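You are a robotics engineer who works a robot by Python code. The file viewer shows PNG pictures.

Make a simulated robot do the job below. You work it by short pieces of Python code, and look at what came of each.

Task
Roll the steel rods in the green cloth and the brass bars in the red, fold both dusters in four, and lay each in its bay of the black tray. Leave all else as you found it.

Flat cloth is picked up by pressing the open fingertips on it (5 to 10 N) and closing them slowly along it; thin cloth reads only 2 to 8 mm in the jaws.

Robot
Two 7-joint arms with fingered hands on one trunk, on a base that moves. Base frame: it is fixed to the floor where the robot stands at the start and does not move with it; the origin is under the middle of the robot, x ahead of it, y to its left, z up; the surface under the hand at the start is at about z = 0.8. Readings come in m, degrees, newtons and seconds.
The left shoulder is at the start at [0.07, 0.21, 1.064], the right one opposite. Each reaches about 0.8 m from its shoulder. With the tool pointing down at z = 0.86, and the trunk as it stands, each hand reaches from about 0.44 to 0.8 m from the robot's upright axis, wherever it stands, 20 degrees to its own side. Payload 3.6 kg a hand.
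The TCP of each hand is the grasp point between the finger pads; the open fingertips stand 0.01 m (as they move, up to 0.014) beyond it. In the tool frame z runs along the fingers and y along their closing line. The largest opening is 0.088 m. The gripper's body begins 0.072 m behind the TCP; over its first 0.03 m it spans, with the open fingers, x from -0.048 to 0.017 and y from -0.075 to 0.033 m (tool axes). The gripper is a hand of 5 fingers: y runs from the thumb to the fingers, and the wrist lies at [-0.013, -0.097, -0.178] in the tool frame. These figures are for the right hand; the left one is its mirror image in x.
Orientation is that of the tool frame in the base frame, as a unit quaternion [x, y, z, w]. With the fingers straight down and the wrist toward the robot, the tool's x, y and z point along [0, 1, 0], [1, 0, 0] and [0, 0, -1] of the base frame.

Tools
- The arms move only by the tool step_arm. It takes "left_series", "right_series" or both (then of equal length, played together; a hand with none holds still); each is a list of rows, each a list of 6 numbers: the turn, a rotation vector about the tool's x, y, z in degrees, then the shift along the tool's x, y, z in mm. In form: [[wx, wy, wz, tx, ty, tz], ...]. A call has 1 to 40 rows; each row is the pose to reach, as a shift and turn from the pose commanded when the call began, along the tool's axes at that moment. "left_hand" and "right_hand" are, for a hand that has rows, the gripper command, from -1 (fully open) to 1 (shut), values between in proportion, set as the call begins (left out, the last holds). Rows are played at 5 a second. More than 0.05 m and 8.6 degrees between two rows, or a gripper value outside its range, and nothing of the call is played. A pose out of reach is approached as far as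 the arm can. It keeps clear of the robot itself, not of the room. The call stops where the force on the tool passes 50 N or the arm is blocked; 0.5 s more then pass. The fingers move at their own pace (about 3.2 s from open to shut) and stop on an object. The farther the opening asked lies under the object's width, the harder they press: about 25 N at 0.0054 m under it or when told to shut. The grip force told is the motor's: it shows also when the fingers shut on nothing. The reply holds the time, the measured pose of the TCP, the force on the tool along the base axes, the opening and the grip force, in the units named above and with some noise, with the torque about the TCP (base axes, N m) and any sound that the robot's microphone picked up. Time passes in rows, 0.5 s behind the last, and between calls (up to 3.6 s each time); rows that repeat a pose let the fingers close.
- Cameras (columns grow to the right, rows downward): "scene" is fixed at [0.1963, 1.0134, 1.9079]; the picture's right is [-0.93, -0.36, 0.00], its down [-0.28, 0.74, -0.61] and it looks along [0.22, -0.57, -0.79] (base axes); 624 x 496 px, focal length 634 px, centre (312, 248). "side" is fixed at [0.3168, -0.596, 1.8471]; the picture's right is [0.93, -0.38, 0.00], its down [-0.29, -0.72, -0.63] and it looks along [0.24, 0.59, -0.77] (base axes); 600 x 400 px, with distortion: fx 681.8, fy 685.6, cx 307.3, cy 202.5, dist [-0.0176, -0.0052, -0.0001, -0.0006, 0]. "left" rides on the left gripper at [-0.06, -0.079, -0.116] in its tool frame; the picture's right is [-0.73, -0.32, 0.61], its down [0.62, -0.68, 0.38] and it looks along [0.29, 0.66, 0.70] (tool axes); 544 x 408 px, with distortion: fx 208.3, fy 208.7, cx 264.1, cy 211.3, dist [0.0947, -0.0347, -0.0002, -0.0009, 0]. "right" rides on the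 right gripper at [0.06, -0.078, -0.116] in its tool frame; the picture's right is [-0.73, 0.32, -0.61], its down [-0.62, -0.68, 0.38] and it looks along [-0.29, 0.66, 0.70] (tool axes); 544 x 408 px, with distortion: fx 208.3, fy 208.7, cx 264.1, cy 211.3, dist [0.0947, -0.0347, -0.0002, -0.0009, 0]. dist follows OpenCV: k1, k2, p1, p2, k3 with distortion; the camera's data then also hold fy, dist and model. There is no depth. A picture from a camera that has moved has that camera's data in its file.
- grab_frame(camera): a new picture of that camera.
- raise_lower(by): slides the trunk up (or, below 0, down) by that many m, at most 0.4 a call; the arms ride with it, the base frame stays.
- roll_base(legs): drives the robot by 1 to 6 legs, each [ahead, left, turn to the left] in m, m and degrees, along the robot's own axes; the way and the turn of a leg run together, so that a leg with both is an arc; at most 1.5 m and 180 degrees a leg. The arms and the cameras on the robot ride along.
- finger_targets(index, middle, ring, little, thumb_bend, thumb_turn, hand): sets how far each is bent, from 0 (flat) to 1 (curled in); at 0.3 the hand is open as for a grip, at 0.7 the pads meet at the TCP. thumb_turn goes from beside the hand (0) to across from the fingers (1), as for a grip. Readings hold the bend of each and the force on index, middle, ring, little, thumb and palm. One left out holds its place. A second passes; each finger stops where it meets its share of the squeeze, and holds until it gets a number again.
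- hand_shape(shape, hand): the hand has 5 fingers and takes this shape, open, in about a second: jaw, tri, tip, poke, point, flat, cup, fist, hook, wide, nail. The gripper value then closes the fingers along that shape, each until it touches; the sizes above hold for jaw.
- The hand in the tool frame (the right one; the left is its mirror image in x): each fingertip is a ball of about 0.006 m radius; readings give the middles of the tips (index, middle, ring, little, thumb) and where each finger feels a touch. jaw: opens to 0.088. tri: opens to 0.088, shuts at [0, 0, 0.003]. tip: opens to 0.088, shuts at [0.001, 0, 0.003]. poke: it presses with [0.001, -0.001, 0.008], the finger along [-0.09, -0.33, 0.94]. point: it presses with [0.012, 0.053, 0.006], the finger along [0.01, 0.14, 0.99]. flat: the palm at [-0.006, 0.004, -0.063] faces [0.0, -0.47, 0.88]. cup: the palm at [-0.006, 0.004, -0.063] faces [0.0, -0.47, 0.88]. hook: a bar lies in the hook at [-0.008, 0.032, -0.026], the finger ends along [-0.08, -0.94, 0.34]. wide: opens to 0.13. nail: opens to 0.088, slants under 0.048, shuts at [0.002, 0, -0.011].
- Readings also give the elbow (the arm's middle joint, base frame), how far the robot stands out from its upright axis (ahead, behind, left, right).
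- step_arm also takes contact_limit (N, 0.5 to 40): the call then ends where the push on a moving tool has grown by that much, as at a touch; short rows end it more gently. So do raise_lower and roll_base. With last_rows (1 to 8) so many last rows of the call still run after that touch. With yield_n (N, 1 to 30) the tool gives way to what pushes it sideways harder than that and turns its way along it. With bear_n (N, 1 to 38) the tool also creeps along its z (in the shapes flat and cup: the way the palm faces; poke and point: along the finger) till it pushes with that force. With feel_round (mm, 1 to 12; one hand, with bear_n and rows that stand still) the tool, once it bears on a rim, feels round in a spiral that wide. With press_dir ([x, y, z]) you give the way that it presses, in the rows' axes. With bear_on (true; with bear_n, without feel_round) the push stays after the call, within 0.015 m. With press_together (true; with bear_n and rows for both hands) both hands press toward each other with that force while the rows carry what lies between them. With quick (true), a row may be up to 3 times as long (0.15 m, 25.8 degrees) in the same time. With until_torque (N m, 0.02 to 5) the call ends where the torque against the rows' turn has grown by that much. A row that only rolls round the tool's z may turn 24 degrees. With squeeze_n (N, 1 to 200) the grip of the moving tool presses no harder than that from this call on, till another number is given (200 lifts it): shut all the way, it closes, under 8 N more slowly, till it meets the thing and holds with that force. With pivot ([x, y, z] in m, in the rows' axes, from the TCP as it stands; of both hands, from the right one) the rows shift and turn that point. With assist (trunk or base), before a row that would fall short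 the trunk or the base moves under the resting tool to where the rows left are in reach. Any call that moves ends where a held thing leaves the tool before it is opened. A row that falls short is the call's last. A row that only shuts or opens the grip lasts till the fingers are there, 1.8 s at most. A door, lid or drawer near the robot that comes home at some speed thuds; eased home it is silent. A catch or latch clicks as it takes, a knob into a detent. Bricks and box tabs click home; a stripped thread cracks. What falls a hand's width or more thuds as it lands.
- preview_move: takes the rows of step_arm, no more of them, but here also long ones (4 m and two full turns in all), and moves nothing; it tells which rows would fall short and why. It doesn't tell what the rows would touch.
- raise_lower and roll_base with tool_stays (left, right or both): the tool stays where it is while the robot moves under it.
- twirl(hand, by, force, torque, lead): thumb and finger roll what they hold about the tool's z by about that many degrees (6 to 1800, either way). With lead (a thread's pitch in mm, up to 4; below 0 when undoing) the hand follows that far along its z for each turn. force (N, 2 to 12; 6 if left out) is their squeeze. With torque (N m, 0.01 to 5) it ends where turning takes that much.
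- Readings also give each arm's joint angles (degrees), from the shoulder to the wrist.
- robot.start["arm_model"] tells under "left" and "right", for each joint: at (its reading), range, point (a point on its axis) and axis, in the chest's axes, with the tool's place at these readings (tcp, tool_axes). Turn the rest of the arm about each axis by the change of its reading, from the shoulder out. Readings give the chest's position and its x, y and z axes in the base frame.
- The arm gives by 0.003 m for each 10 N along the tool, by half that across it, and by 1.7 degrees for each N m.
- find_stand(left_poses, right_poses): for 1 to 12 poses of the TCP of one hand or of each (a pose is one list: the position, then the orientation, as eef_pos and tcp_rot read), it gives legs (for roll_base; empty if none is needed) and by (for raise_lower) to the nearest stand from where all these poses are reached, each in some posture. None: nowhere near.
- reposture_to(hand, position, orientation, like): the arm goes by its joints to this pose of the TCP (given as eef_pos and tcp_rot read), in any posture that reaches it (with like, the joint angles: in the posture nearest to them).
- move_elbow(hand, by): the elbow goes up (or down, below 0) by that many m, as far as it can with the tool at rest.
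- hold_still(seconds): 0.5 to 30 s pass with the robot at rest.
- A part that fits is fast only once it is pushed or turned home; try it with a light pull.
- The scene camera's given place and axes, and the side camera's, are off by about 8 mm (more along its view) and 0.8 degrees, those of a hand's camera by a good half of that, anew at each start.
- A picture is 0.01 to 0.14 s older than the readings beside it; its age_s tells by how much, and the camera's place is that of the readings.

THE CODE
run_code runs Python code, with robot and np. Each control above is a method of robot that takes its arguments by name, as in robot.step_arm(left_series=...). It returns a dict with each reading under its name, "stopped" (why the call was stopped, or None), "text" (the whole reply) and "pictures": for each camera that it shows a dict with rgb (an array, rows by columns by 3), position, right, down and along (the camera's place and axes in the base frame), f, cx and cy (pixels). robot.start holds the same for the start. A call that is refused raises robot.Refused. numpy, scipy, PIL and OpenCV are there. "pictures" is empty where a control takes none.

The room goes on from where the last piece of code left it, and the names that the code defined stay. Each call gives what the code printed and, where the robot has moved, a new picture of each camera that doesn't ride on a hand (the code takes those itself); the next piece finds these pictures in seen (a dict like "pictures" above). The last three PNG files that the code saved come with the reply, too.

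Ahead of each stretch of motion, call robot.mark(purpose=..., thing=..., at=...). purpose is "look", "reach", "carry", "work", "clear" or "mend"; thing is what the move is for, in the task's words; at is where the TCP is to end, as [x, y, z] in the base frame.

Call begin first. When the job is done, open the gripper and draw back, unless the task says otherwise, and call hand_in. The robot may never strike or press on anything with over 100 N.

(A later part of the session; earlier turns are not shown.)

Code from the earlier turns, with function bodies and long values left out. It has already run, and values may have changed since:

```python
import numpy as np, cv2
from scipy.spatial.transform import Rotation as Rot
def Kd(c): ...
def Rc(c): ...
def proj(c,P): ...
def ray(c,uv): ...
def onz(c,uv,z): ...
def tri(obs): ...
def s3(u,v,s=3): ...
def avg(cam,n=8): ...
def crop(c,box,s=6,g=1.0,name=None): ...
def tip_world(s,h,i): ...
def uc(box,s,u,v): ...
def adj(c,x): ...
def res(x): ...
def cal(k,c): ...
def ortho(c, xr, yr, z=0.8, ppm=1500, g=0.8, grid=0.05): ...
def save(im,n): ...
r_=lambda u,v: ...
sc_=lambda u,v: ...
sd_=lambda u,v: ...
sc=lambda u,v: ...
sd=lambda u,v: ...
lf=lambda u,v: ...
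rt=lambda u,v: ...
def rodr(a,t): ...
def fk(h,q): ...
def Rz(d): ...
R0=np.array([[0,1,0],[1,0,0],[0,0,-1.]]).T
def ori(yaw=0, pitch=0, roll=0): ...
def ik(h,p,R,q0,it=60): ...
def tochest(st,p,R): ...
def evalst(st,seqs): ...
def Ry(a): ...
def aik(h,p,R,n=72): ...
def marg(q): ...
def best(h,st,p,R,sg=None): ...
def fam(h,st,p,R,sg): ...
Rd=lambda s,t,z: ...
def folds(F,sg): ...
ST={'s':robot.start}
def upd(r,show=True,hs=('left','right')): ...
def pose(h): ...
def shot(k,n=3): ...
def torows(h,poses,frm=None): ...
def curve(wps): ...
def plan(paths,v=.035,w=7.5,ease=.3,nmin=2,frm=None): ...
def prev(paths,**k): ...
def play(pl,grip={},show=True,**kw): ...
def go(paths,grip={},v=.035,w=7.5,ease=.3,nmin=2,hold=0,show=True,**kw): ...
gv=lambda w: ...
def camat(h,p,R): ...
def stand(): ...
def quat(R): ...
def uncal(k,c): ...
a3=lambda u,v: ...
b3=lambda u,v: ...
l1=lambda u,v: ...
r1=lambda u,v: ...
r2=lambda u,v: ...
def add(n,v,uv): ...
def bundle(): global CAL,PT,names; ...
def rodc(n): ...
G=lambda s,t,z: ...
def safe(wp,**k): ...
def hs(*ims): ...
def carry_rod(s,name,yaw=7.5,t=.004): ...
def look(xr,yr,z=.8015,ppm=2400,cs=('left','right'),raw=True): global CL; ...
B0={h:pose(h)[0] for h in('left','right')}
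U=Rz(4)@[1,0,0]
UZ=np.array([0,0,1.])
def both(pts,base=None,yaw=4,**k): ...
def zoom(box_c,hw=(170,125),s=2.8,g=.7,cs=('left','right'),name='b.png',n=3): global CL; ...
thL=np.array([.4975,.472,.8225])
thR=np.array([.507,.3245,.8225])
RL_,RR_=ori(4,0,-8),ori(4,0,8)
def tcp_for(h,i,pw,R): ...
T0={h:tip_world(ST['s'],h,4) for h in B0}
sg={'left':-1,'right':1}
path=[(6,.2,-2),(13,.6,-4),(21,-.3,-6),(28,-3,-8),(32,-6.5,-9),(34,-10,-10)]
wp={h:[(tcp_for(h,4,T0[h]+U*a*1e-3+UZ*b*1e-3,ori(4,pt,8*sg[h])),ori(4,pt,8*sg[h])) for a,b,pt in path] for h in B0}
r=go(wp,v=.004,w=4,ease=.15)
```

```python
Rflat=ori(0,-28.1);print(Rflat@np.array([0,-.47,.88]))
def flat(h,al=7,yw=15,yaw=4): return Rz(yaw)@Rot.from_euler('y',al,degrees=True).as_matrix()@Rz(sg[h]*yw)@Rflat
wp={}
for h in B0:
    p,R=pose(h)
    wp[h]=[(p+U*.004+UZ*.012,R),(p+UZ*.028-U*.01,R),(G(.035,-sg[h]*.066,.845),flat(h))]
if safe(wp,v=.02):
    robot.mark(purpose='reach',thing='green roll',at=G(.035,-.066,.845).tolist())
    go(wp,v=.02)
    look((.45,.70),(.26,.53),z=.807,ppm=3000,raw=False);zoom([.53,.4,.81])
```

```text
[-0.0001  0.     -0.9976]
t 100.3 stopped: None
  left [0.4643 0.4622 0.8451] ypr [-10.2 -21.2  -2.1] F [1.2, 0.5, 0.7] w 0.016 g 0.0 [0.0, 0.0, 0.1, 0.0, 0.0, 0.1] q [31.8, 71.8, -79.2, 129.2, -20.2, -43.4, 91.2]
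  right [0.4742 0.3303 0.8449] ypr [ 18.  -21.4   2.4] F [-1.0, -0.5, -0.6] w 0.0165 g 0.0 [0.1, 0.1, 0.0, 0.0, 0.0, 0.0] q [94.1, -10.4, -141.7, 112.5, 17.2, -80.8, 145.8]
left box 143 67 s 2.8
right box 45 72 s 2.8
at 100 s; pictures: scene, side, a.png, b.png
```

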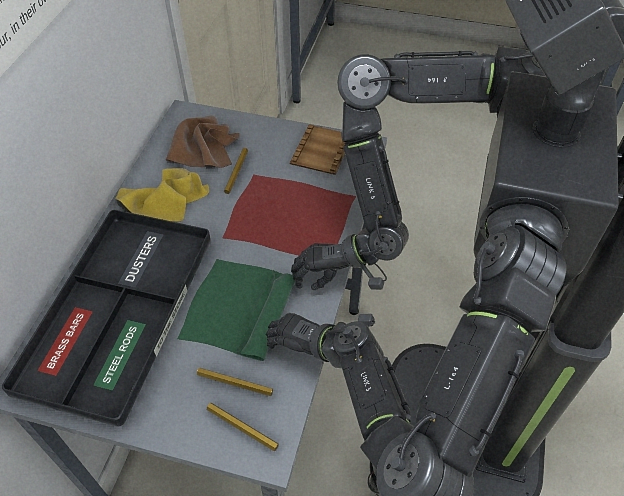

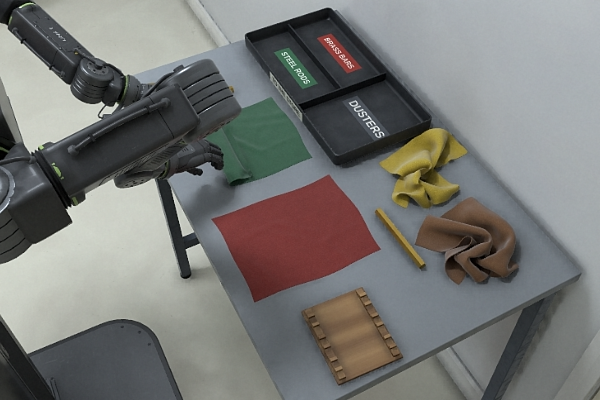

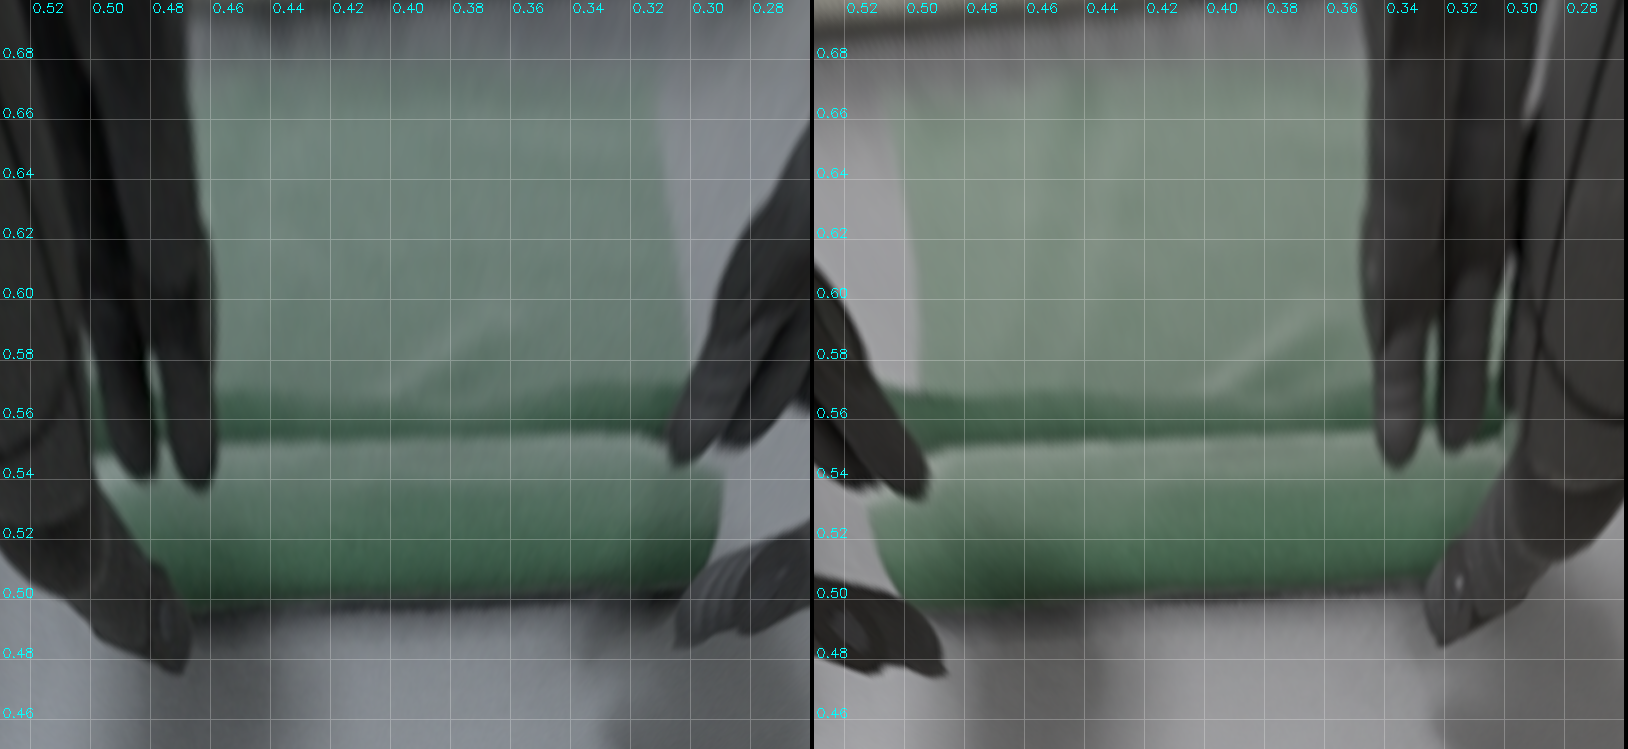

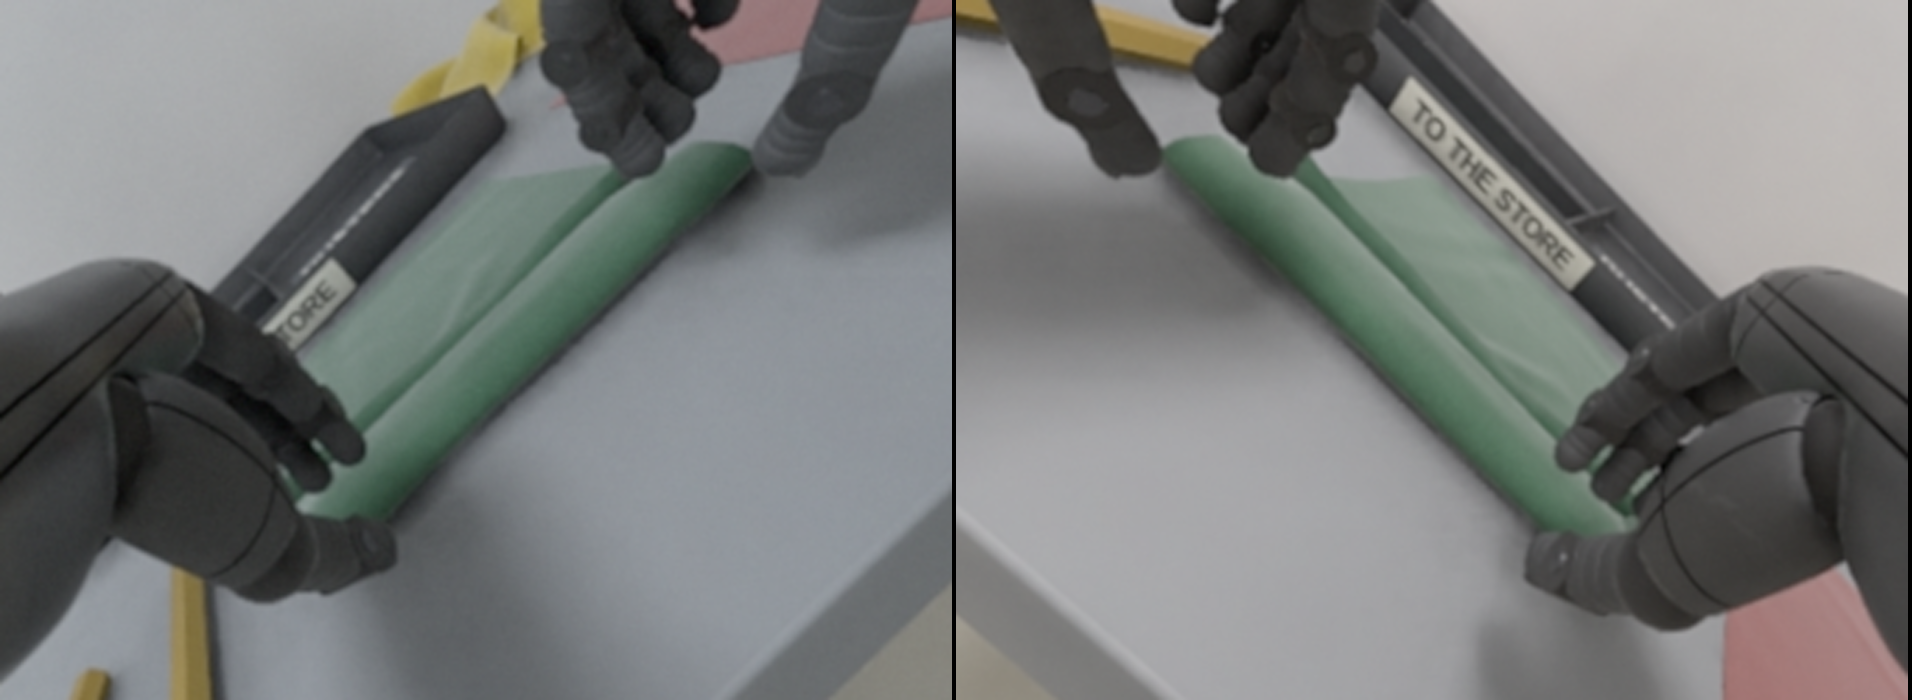

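```python
zoom([.54,.4,.81],hw=(60,60),s=7.5,cs=('scene','side'),n=8,g=.7)
```

```text
scene box 204 251 s 7.5
side box 167 84 s 7.5
at 100 s; pictures: b.png
```

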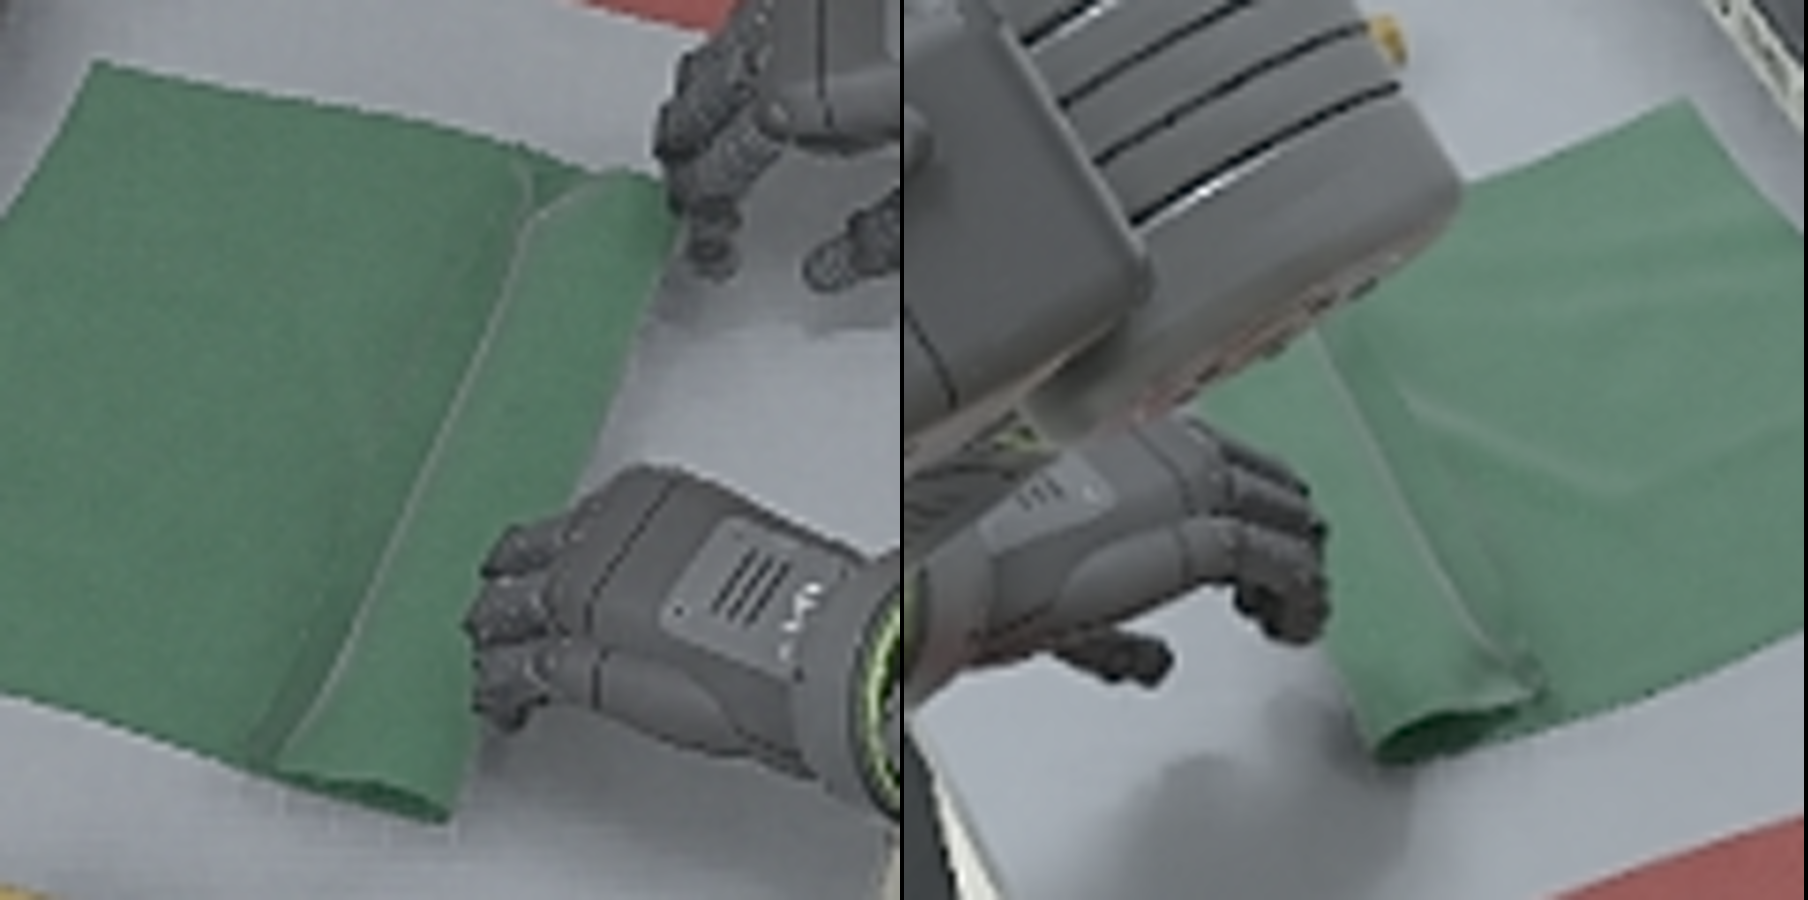

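```python
def stretch(im,lo=1,hi=99):
    g=im[...,1].astype(float);m=(im[...,1].astype(int)-im[...,0]>12)|(im[...,0].astype(int)-im[...,1]>25)
    a,b=np.percentile(im.mean(2)[m],[lo,hi]);return np.clip((im-a)/(b-a)*190+40,0,255).astype(np.uint8)
save(hs(*[stretch(ortho(CL[k],(.47,.62),(.27,.53),z=.806,ppm=3500,grid=.02)) for k in ('scene','side')]),'a.png')
Lc,Rcm=shot('left'),shot('right')
save(hs(*[stretch(ortho(k,(.47,.62),(.27,.53),z=.812,ppm=3500,grid=.02)) for k in (Lc,Rcm)]),'b.png')
```

```text
at 100 s; pictures: a.png, b.png
```

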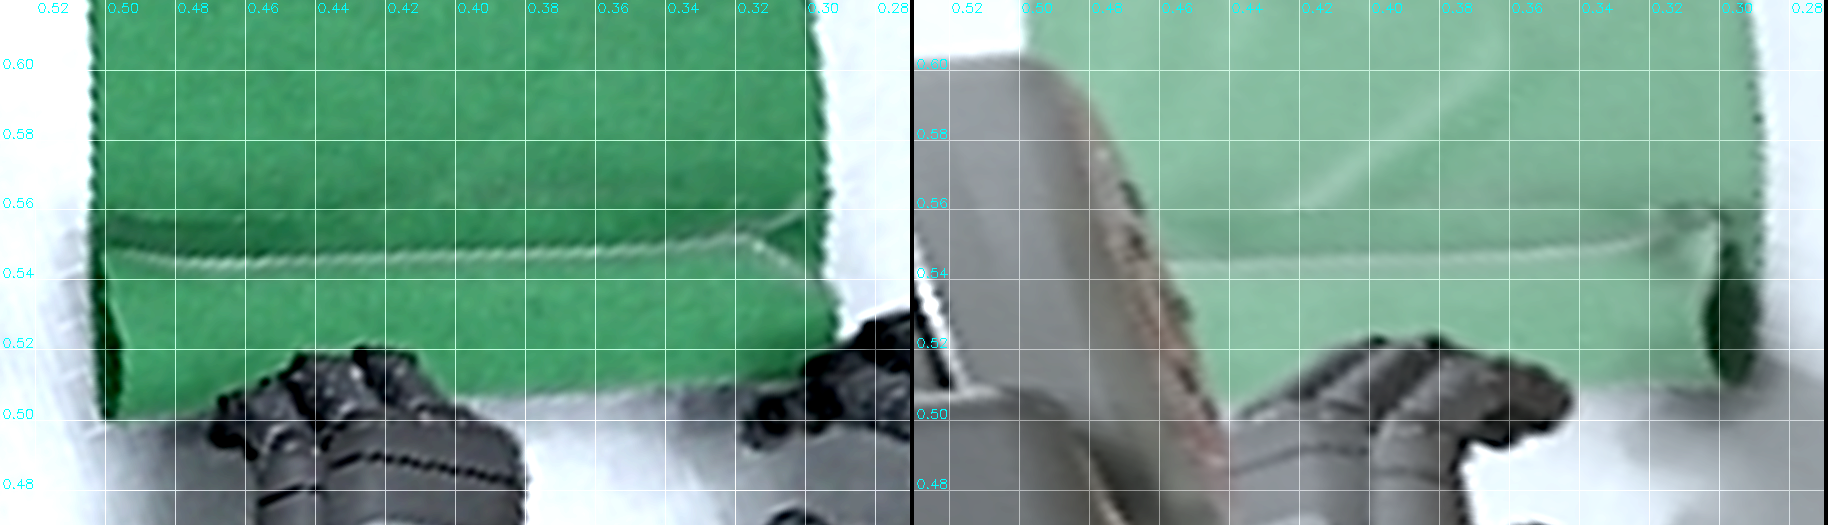

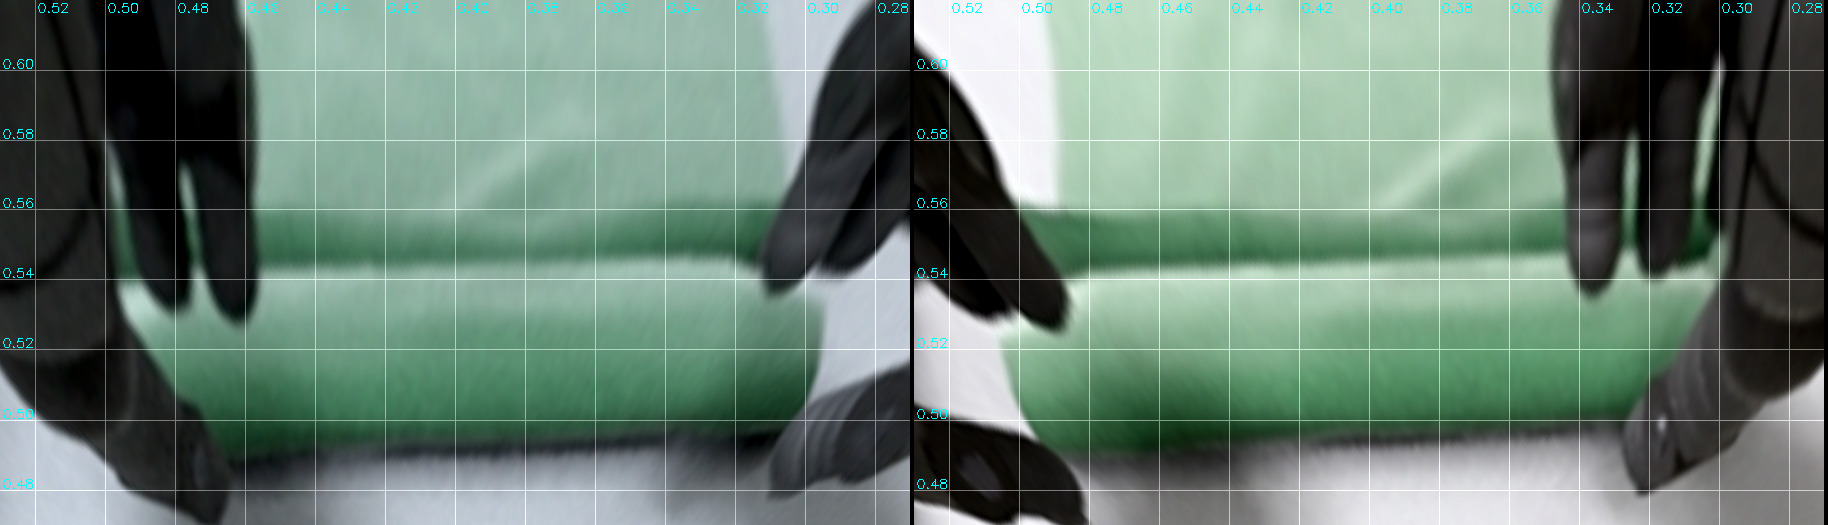

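```python
def span(h,th,fi,yaw=3,roll=6):
    # pose and opening that put the thumb tip at th and the finger tips at fi (ahead of it)
    d=np.array(fi)-np.array(th);L=np.linalg.norm(d);pt=np.degrees(np.arctan2(-d[2],np.hypot(d[0],d[1])))
    R=Rz(yaw)@Rot.from_euler('x',sg[h]*roll,degrees=True).as_matrix()@Rot.from_euler('y',pt,degrees=True).as_matrix()@R0
    w=L-.0132
    return np.array(th)-R@np.array([0,-(L/2+.0007),.003]),R,w
U3=Rz(3)@[1,0,0]
TH={'left':np.array([.512,.469,.8183]),'right':np.array([.5175,.328,.8183])}
FI={h:TH[h]+U3*.047-UZ*(.8183-.8087) for h in TH}
wp={};gr={}
for h in TH:
    p,R,w=span(h,TH[h],FI[h]);gr[h]=gv(w);print(h,p,w)
    wp[h]=[(p+UZ*.022+U3*.001,R),(p+UZ*.008+U3*.001,R),(p,R)]
if safe(wp,v=.014):
    robot.mark(purpose='reach',thing='green roll and its hem',at=wp['right'][-1][0].tolist())
    r=go(wp,gr,v=.014)
    for h in TH: print([tip_world(r,h,i) for i in (0,1,4)])
    zoom([.54,.4,.81])
```

```text
left [0.5368 0.4701 0.8163] 0.034770407544651966
right [0.5422 0.3295 0.8163] 0.034770407544651966
t 103.2 stopped: None
  left [0.537  0.4708 0.8174] ypr [ 1.7 11.1 -5.9] F [-0.3, 0.2, 0.3] w 0.0322 g 0.1 [0.1, 0.0, 0.1, 0.0, 0.0, 0.1] q [57.0, 55.4, -84.0, 105.1, 45.9, -55.0, 60.5]
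  right [0.5418 0.3293 0.8168] ypr [ 4.1 11.2  5.9] F [-0.1, -0.3, 1.3] w 0.0325 g 0.1 [0.0, 0.0, 0.0, 0.0, 0.0, 0.1] q [80.5, 6.5, -114.9, 87.5, 50.9, -60.2, 102.3]
[array([0.5596, 0.4658, 0.8091]), array([0.5588, 0.4804, 0.8096]), array([0.5125, 0.47  , 0.8189])]
[array([0.5637, 0.3361, 0.8091]), array([0.5638, 0.3214, 0.8083]), array([0.5169, 0.3278, 0.819 ])]
left box 176 66 s 2.8
right box 12 68 s 2.8
at 103 s; pictures: scene, side, b.png
```

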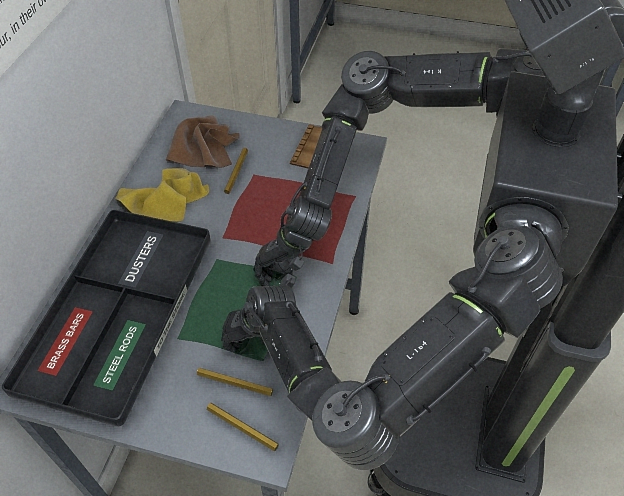

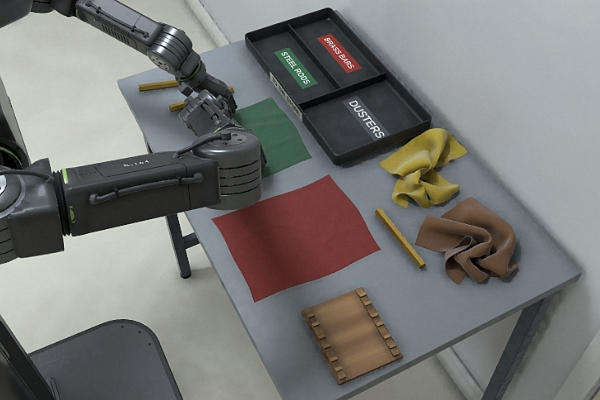

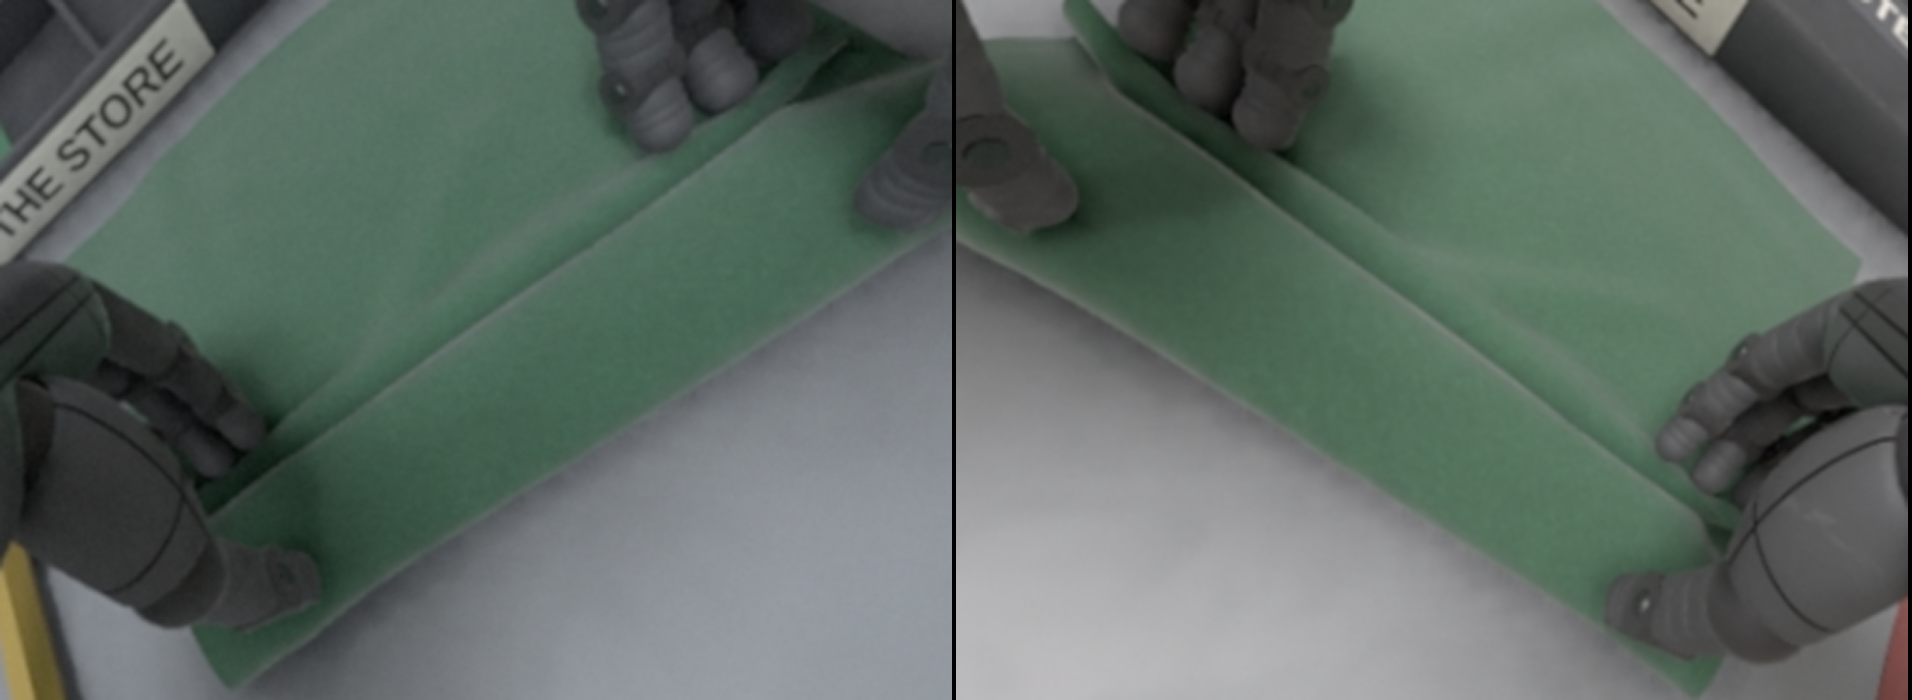

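```python
pl={};gr={}
for h in TH:
    pl[h]=[]
    for a in (5.5,11,16.5,22,22):
        p,R,w=span(h,TH[h]+U3*a*1e-3-UZ*.0008,FI[h]-UZ*.0008+U3*.0005);pl[h].append((p,R))
    gr[h]=gv(w)
robot.mark(purpose='work',thing='roll the steel rods in the green cloth',at=pl['right'][-1][0].tolist())
r=play(pl,gr)
for h in TH: print([tip_world(r,h,i) for i in (0,1,4)])
look((.45,.66),(.26,.53),z=.81,ppm=3000,raw=False);zoom([.54,.4,.81])
```

```text
t 104.9 stopped: None
  left [0.5485 0.4703 0.8157] ypr [ 0.9 20.7 -6.3] F [-0.2, 0.7, 3.0] w 0.0106 g 2.1 [0.0, 0.0, 0.0, 0.0, 0.3, 0.0] q [60.5, 50.0, -83.9, 95.1, 60.7, -60.0, 49.6]
  right [0.5542 0.3302 0.8163] ypr [ 5.2 20.9  6.5] F [0.0, 0.1, 2.0] w 0.0109 g 0.6 [0.0, 0.0, 0.1, 0.1, 0.0, 0.0] q [79.3, 5.6, -111.2, 77.3, 66.7, -57.6, 85.5]
[array([0.5562, 0.4655, 0.8099]), array([0.5561, 0.4785, 0.8085]), array([0.5407, 0.4685, 0.8178])]
[array([0.562 , 0.3359, 0.8103]), array([0.5644, 0.3213, 0.8075]), array([0.544 , 0.3295, 0.8187])]
left box 184 76 s 2.8
right box 3 79 s 2.8
at 105 s; pictures: scene, side, a.png, b.png
```

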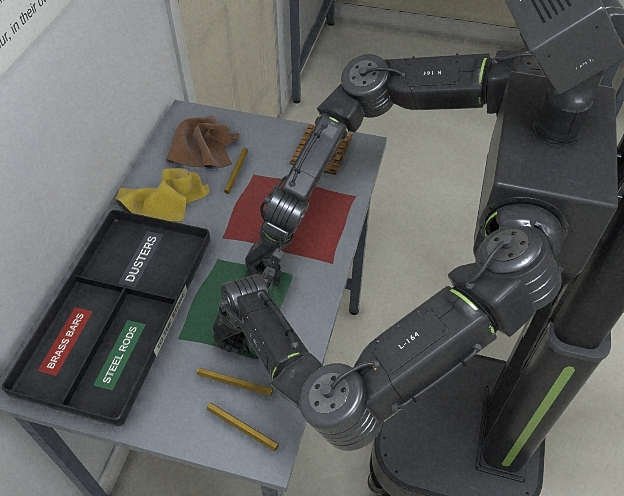

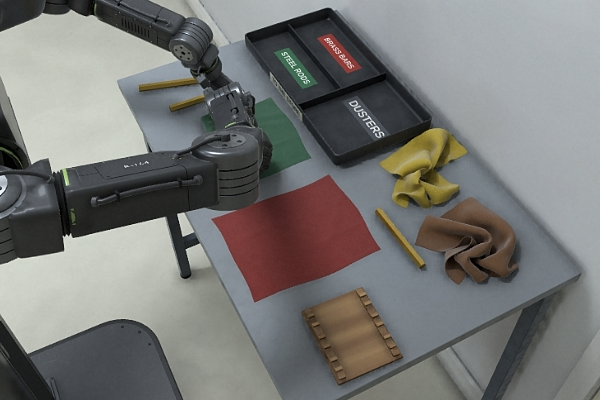

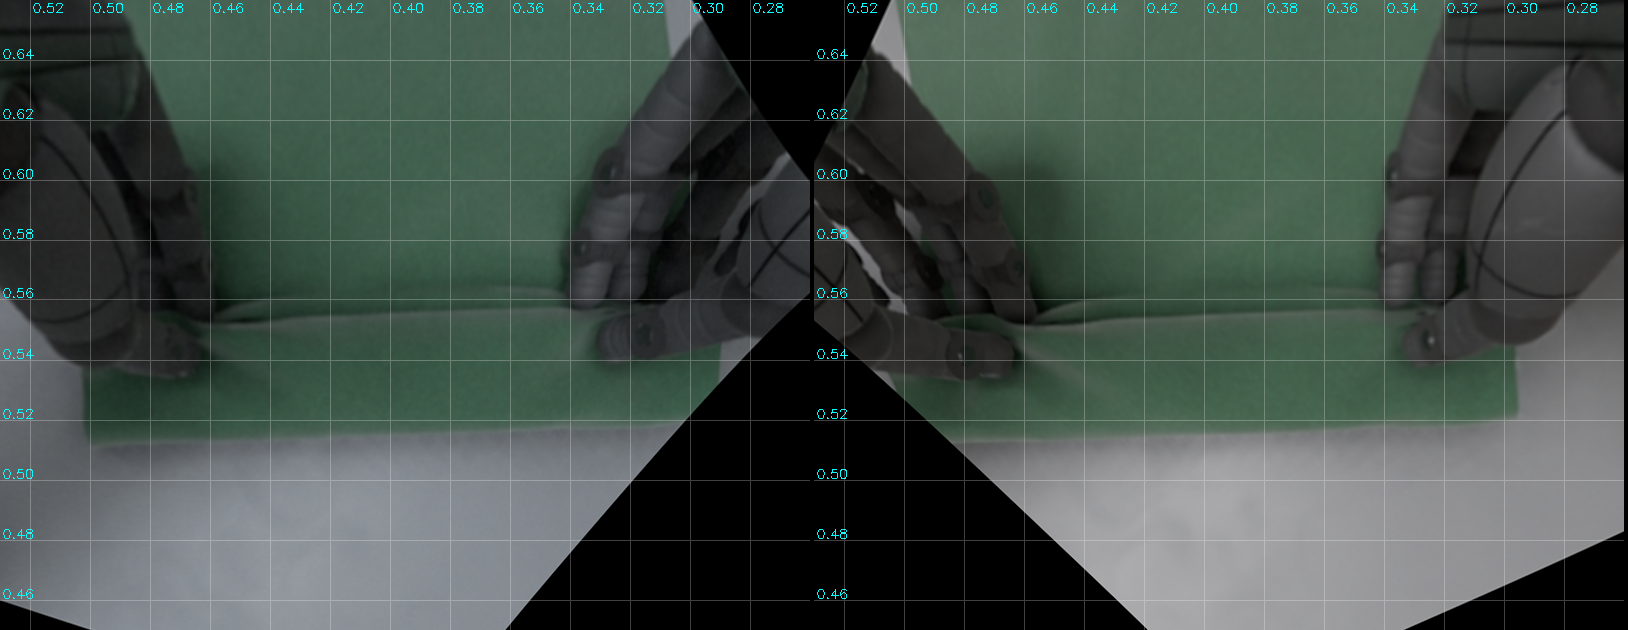

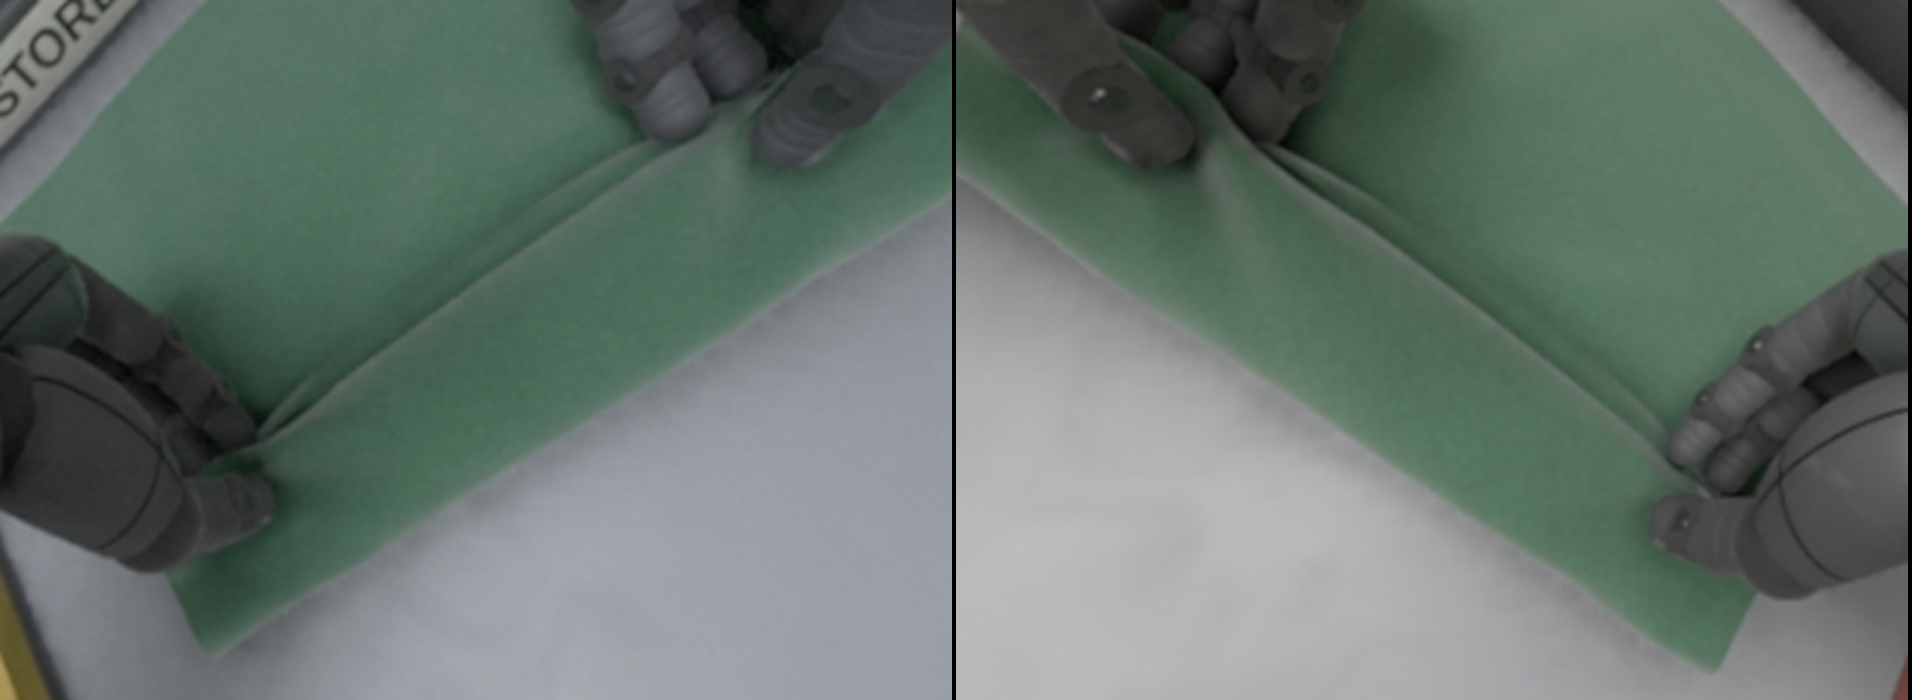

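```python
def Rp(h,pt,yaw=3,roll=6): return Rz(yaw)@Rot.from_euler('x',sg[h]*roll,degrees=True).as_matrix()@Rot.from_euler('y',pt,degrees=True).as_matrix()@R0
pl={}
for h in TH:
    t0=tip_world(ST['s'],h,4);t0[2]=.8178
    if h=='right': t0=t0+U3*.001
    pl[h]=[]
    for a,dz,pt,yt in [(1,0,14,-.012),(4,0,7,-.0155),(9,.5,0,-.016),(14,.8,-4,-.016),(19,.3,-6,-.016),(24,-1.2,-6,-.016),(27,-2.8,-6,-.016)]:
        R=Rp(h,pt);pl[h].append((t0+U3*a*1e-3+UZ*dz*1e-3-R@[0,yt,.003],R))
r=play(pl,{h:gv(.018) for h in TH})
for h in TH: print([tip_world(r,h,i) for i in (0,1,4)])
look((.45,.66),(.26,.53),z=.81,ppm=3000,raw=False);zoom([.55,.4,.81])
```

```text
t 107.3 stopped: None
  left [0.5825 0.4714 0.8192] ypr [ 3.4 -5.8 -6. ] F [-0.2, 0.2, 1.6] w 0.0176 g 0.1 [0.0, 0.0, 0.1, 0.1, 0.1, 0.1] q [51.8, 54.1, -81.8, 103.9, 21.6, -47.2, 74.3]
  right [0.5874 0.3316 0.8196] ypr [ 2.3 -6.2  5.8] F [-0.6, -0.5, 2.2] w 0.0165 g 0.0 [0.0, 0.0, 0.0, 0.0, 0.1, 0.0] q [77.8, 5.1, -116.6, 85.8, 29.4, -64.8, 113.4]
[array([0.5977, 0.4666, 0.8184]), array([0.5973, 0.4808, 0.8172]), array([0.5685, 0.4707, 0.8152])]
[array([0.6024, 0.3379, 0.8182]), array([0.6031, 0.3224, 0.8174]), array([0.5737, 0.3307, 0.8159])]
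left box 204 108 s 2.8
right box 0 114 s 2.8
at 107 s; pictures: scene, side, a.png, b.png
```

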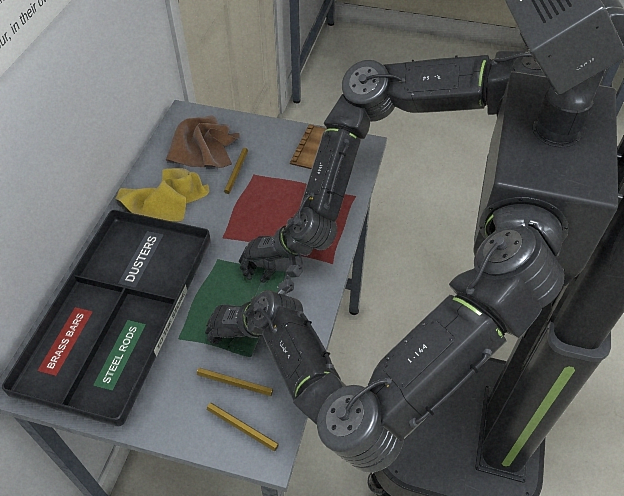

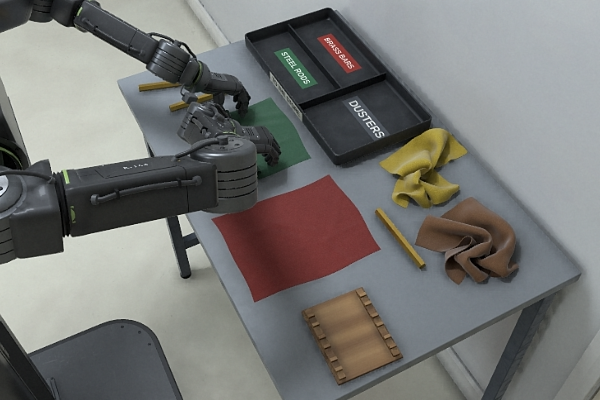

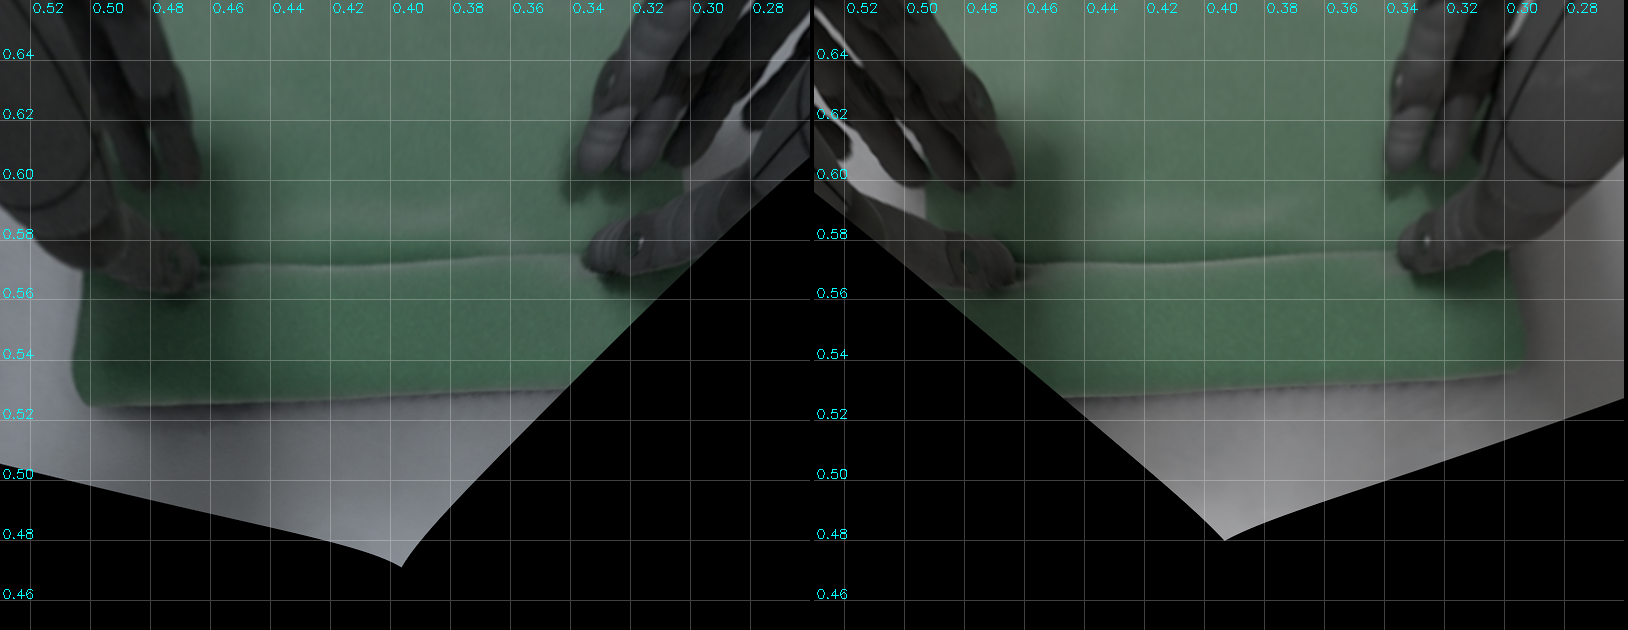

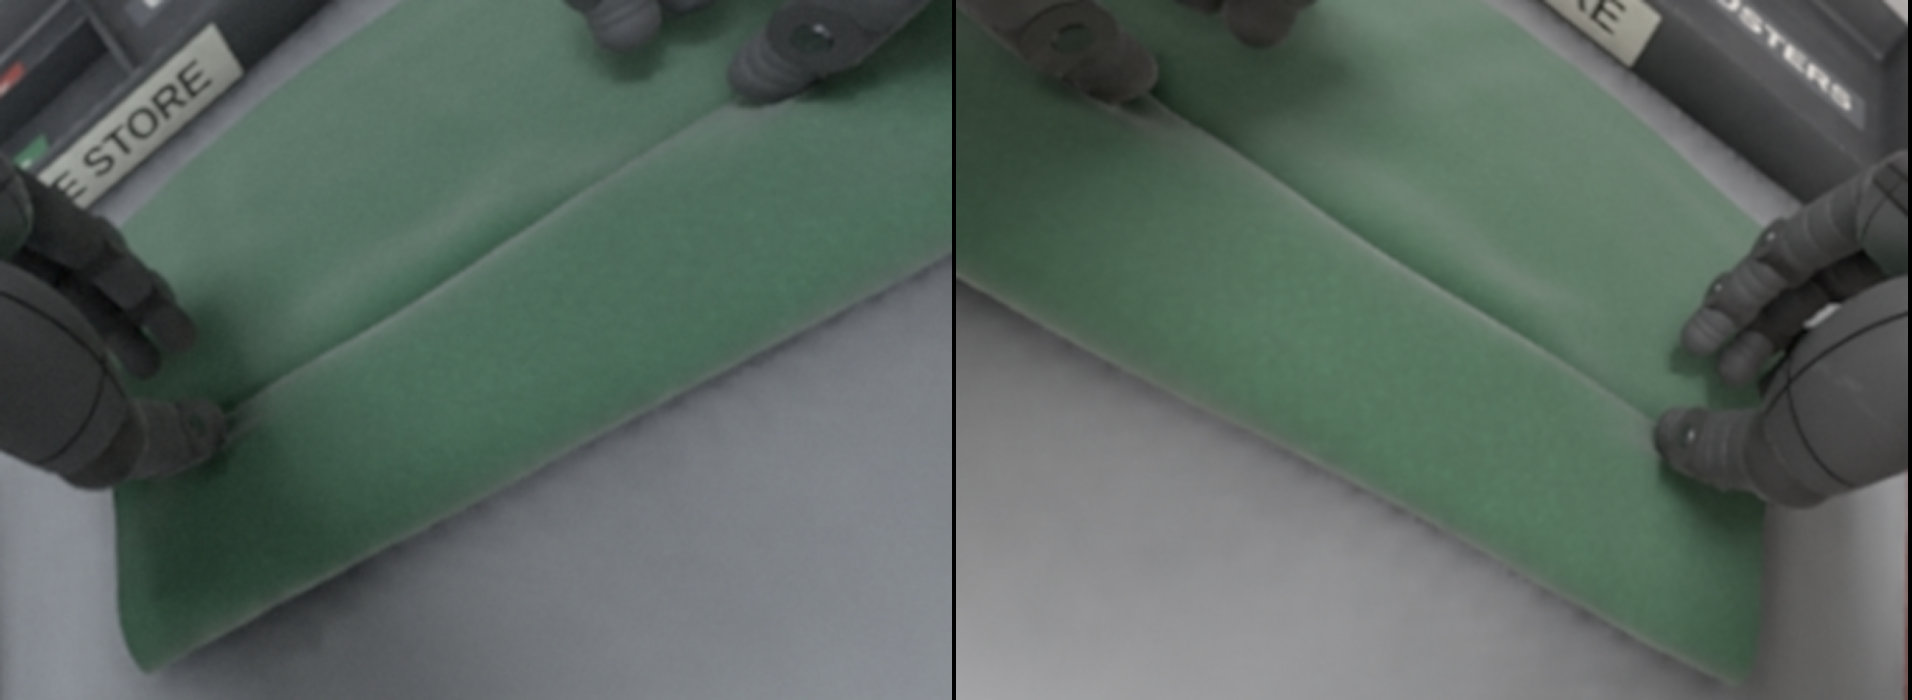

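```python
wp={}
for h in B0:
    p,R=pose(h)
    wp[h]=[(p+U*.002+UZ*.012,R),(p+UZ*.026-U*.012,R),(G(.062,-sg[h]*.078,.845),flat(h,7,22))]
if safe(wp,v=.02):
    robot.mark(purpose='reach',thing='green roll',at=G(.062,-.078,.78).tolist())
    go(wp,v=.02)
    upd(robot.hand_shape(shape='flat',hand='left'),False);r=upd(robot.hand_shape(shape='flat',hand='right'))
    for h in B0: print(r[h+'_fingertips'],r[h+'_bend']);print(np.array([tip_world(r,h,i) for i in range(5)]))
    look((.45,.70),(.26,.53),z=.81,ppm=3000)
```

```text
t 109.7 stopped: None
  left [0.4909 0.4757 0.8445] ypr [-16.4 -21.8  -2.9] F [1.0, 0.4, 0.6] w 0.0168 g 0.1 [0.0, 0.0, 0.1, 0.1, 0.0, 0.0] q [34.7, 72.6, -77.4, 122.2, -16.6, -29.4, 87.9]
  right [0.5016 0.3203 0.8443] ypr [ 24.9 -21.5   3. ] F [-1.0, -0.7, -0.9] w 0.0176 g 0.2 [0.0, 0.0, 0.0, 0.0, 0.0, 0.1] q [78.1, 13.0, -124.6, 111.8, -0.8, -72.9, 116.5]
t 111.5 stopped: None
  left [0.4909 0.4757 0.8444] ypr [-16.4 -21.8  -2.9] F [1.0, 0.2, 0.8] w 0.0 g 0.0 [0.0, 0.0, 0.0, 0.0, 0.1, 0.0] q [34.7, 72.6, -77.4, 122.2, -16.5, -29.5, 88.0]
  right [0.5016 0.3202 0.8442] ypr [ 24.9 -21.5   3. ] F [-1.0, -1.0, -1.0] w 0.0806 g 0.2 [0.0, 0.1, 0.1, 0.0, 0.1, 0.1] q [78.1, 13.0, -124.6, 111.8, -0.7, -72.8, 116.6]
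[[-0.0104, 0.0809, -0.0209], [0.0092, 0.0887, -0.0162], [0.0263, 0.082, -0.0196], [0.0448, 0.0605, -0.0277], [-0.0329, 0.0468, -0.0403]] [0.0, 0.0, 0.0, 0.04, 0.7, 0.0]
[[0.5527 0.4478 0.8943]
 [0.5672 0.4637 0.8919]
 [0.5652 0.4822 0.8917]
 [0.5488 0.5067 0.8904]
 [0.509  0.4382 0.9007]]
[[0.0094, 0.0766, -0.0183], [-0.0092, 0.0838, -0.0107], [-0.0275, 0.0759, -0.0144], [-0.0461, 0.0588, -0.0257], [0.0378, 0.0454, -0.038]] [0.05, 0.04, 0.06, 0.1, 0.34, 0.17]
[[0.5564 0.355  0.8898]
 [0.573  0.3426 0.8845]
 [0.5732 0.3223 0.8841]
 [0.5634 0.2967 0.8874]
 [0.5116 0.3643 0.898 ]]
at 111 s; pictures: scene, side, a.png, b.png
```

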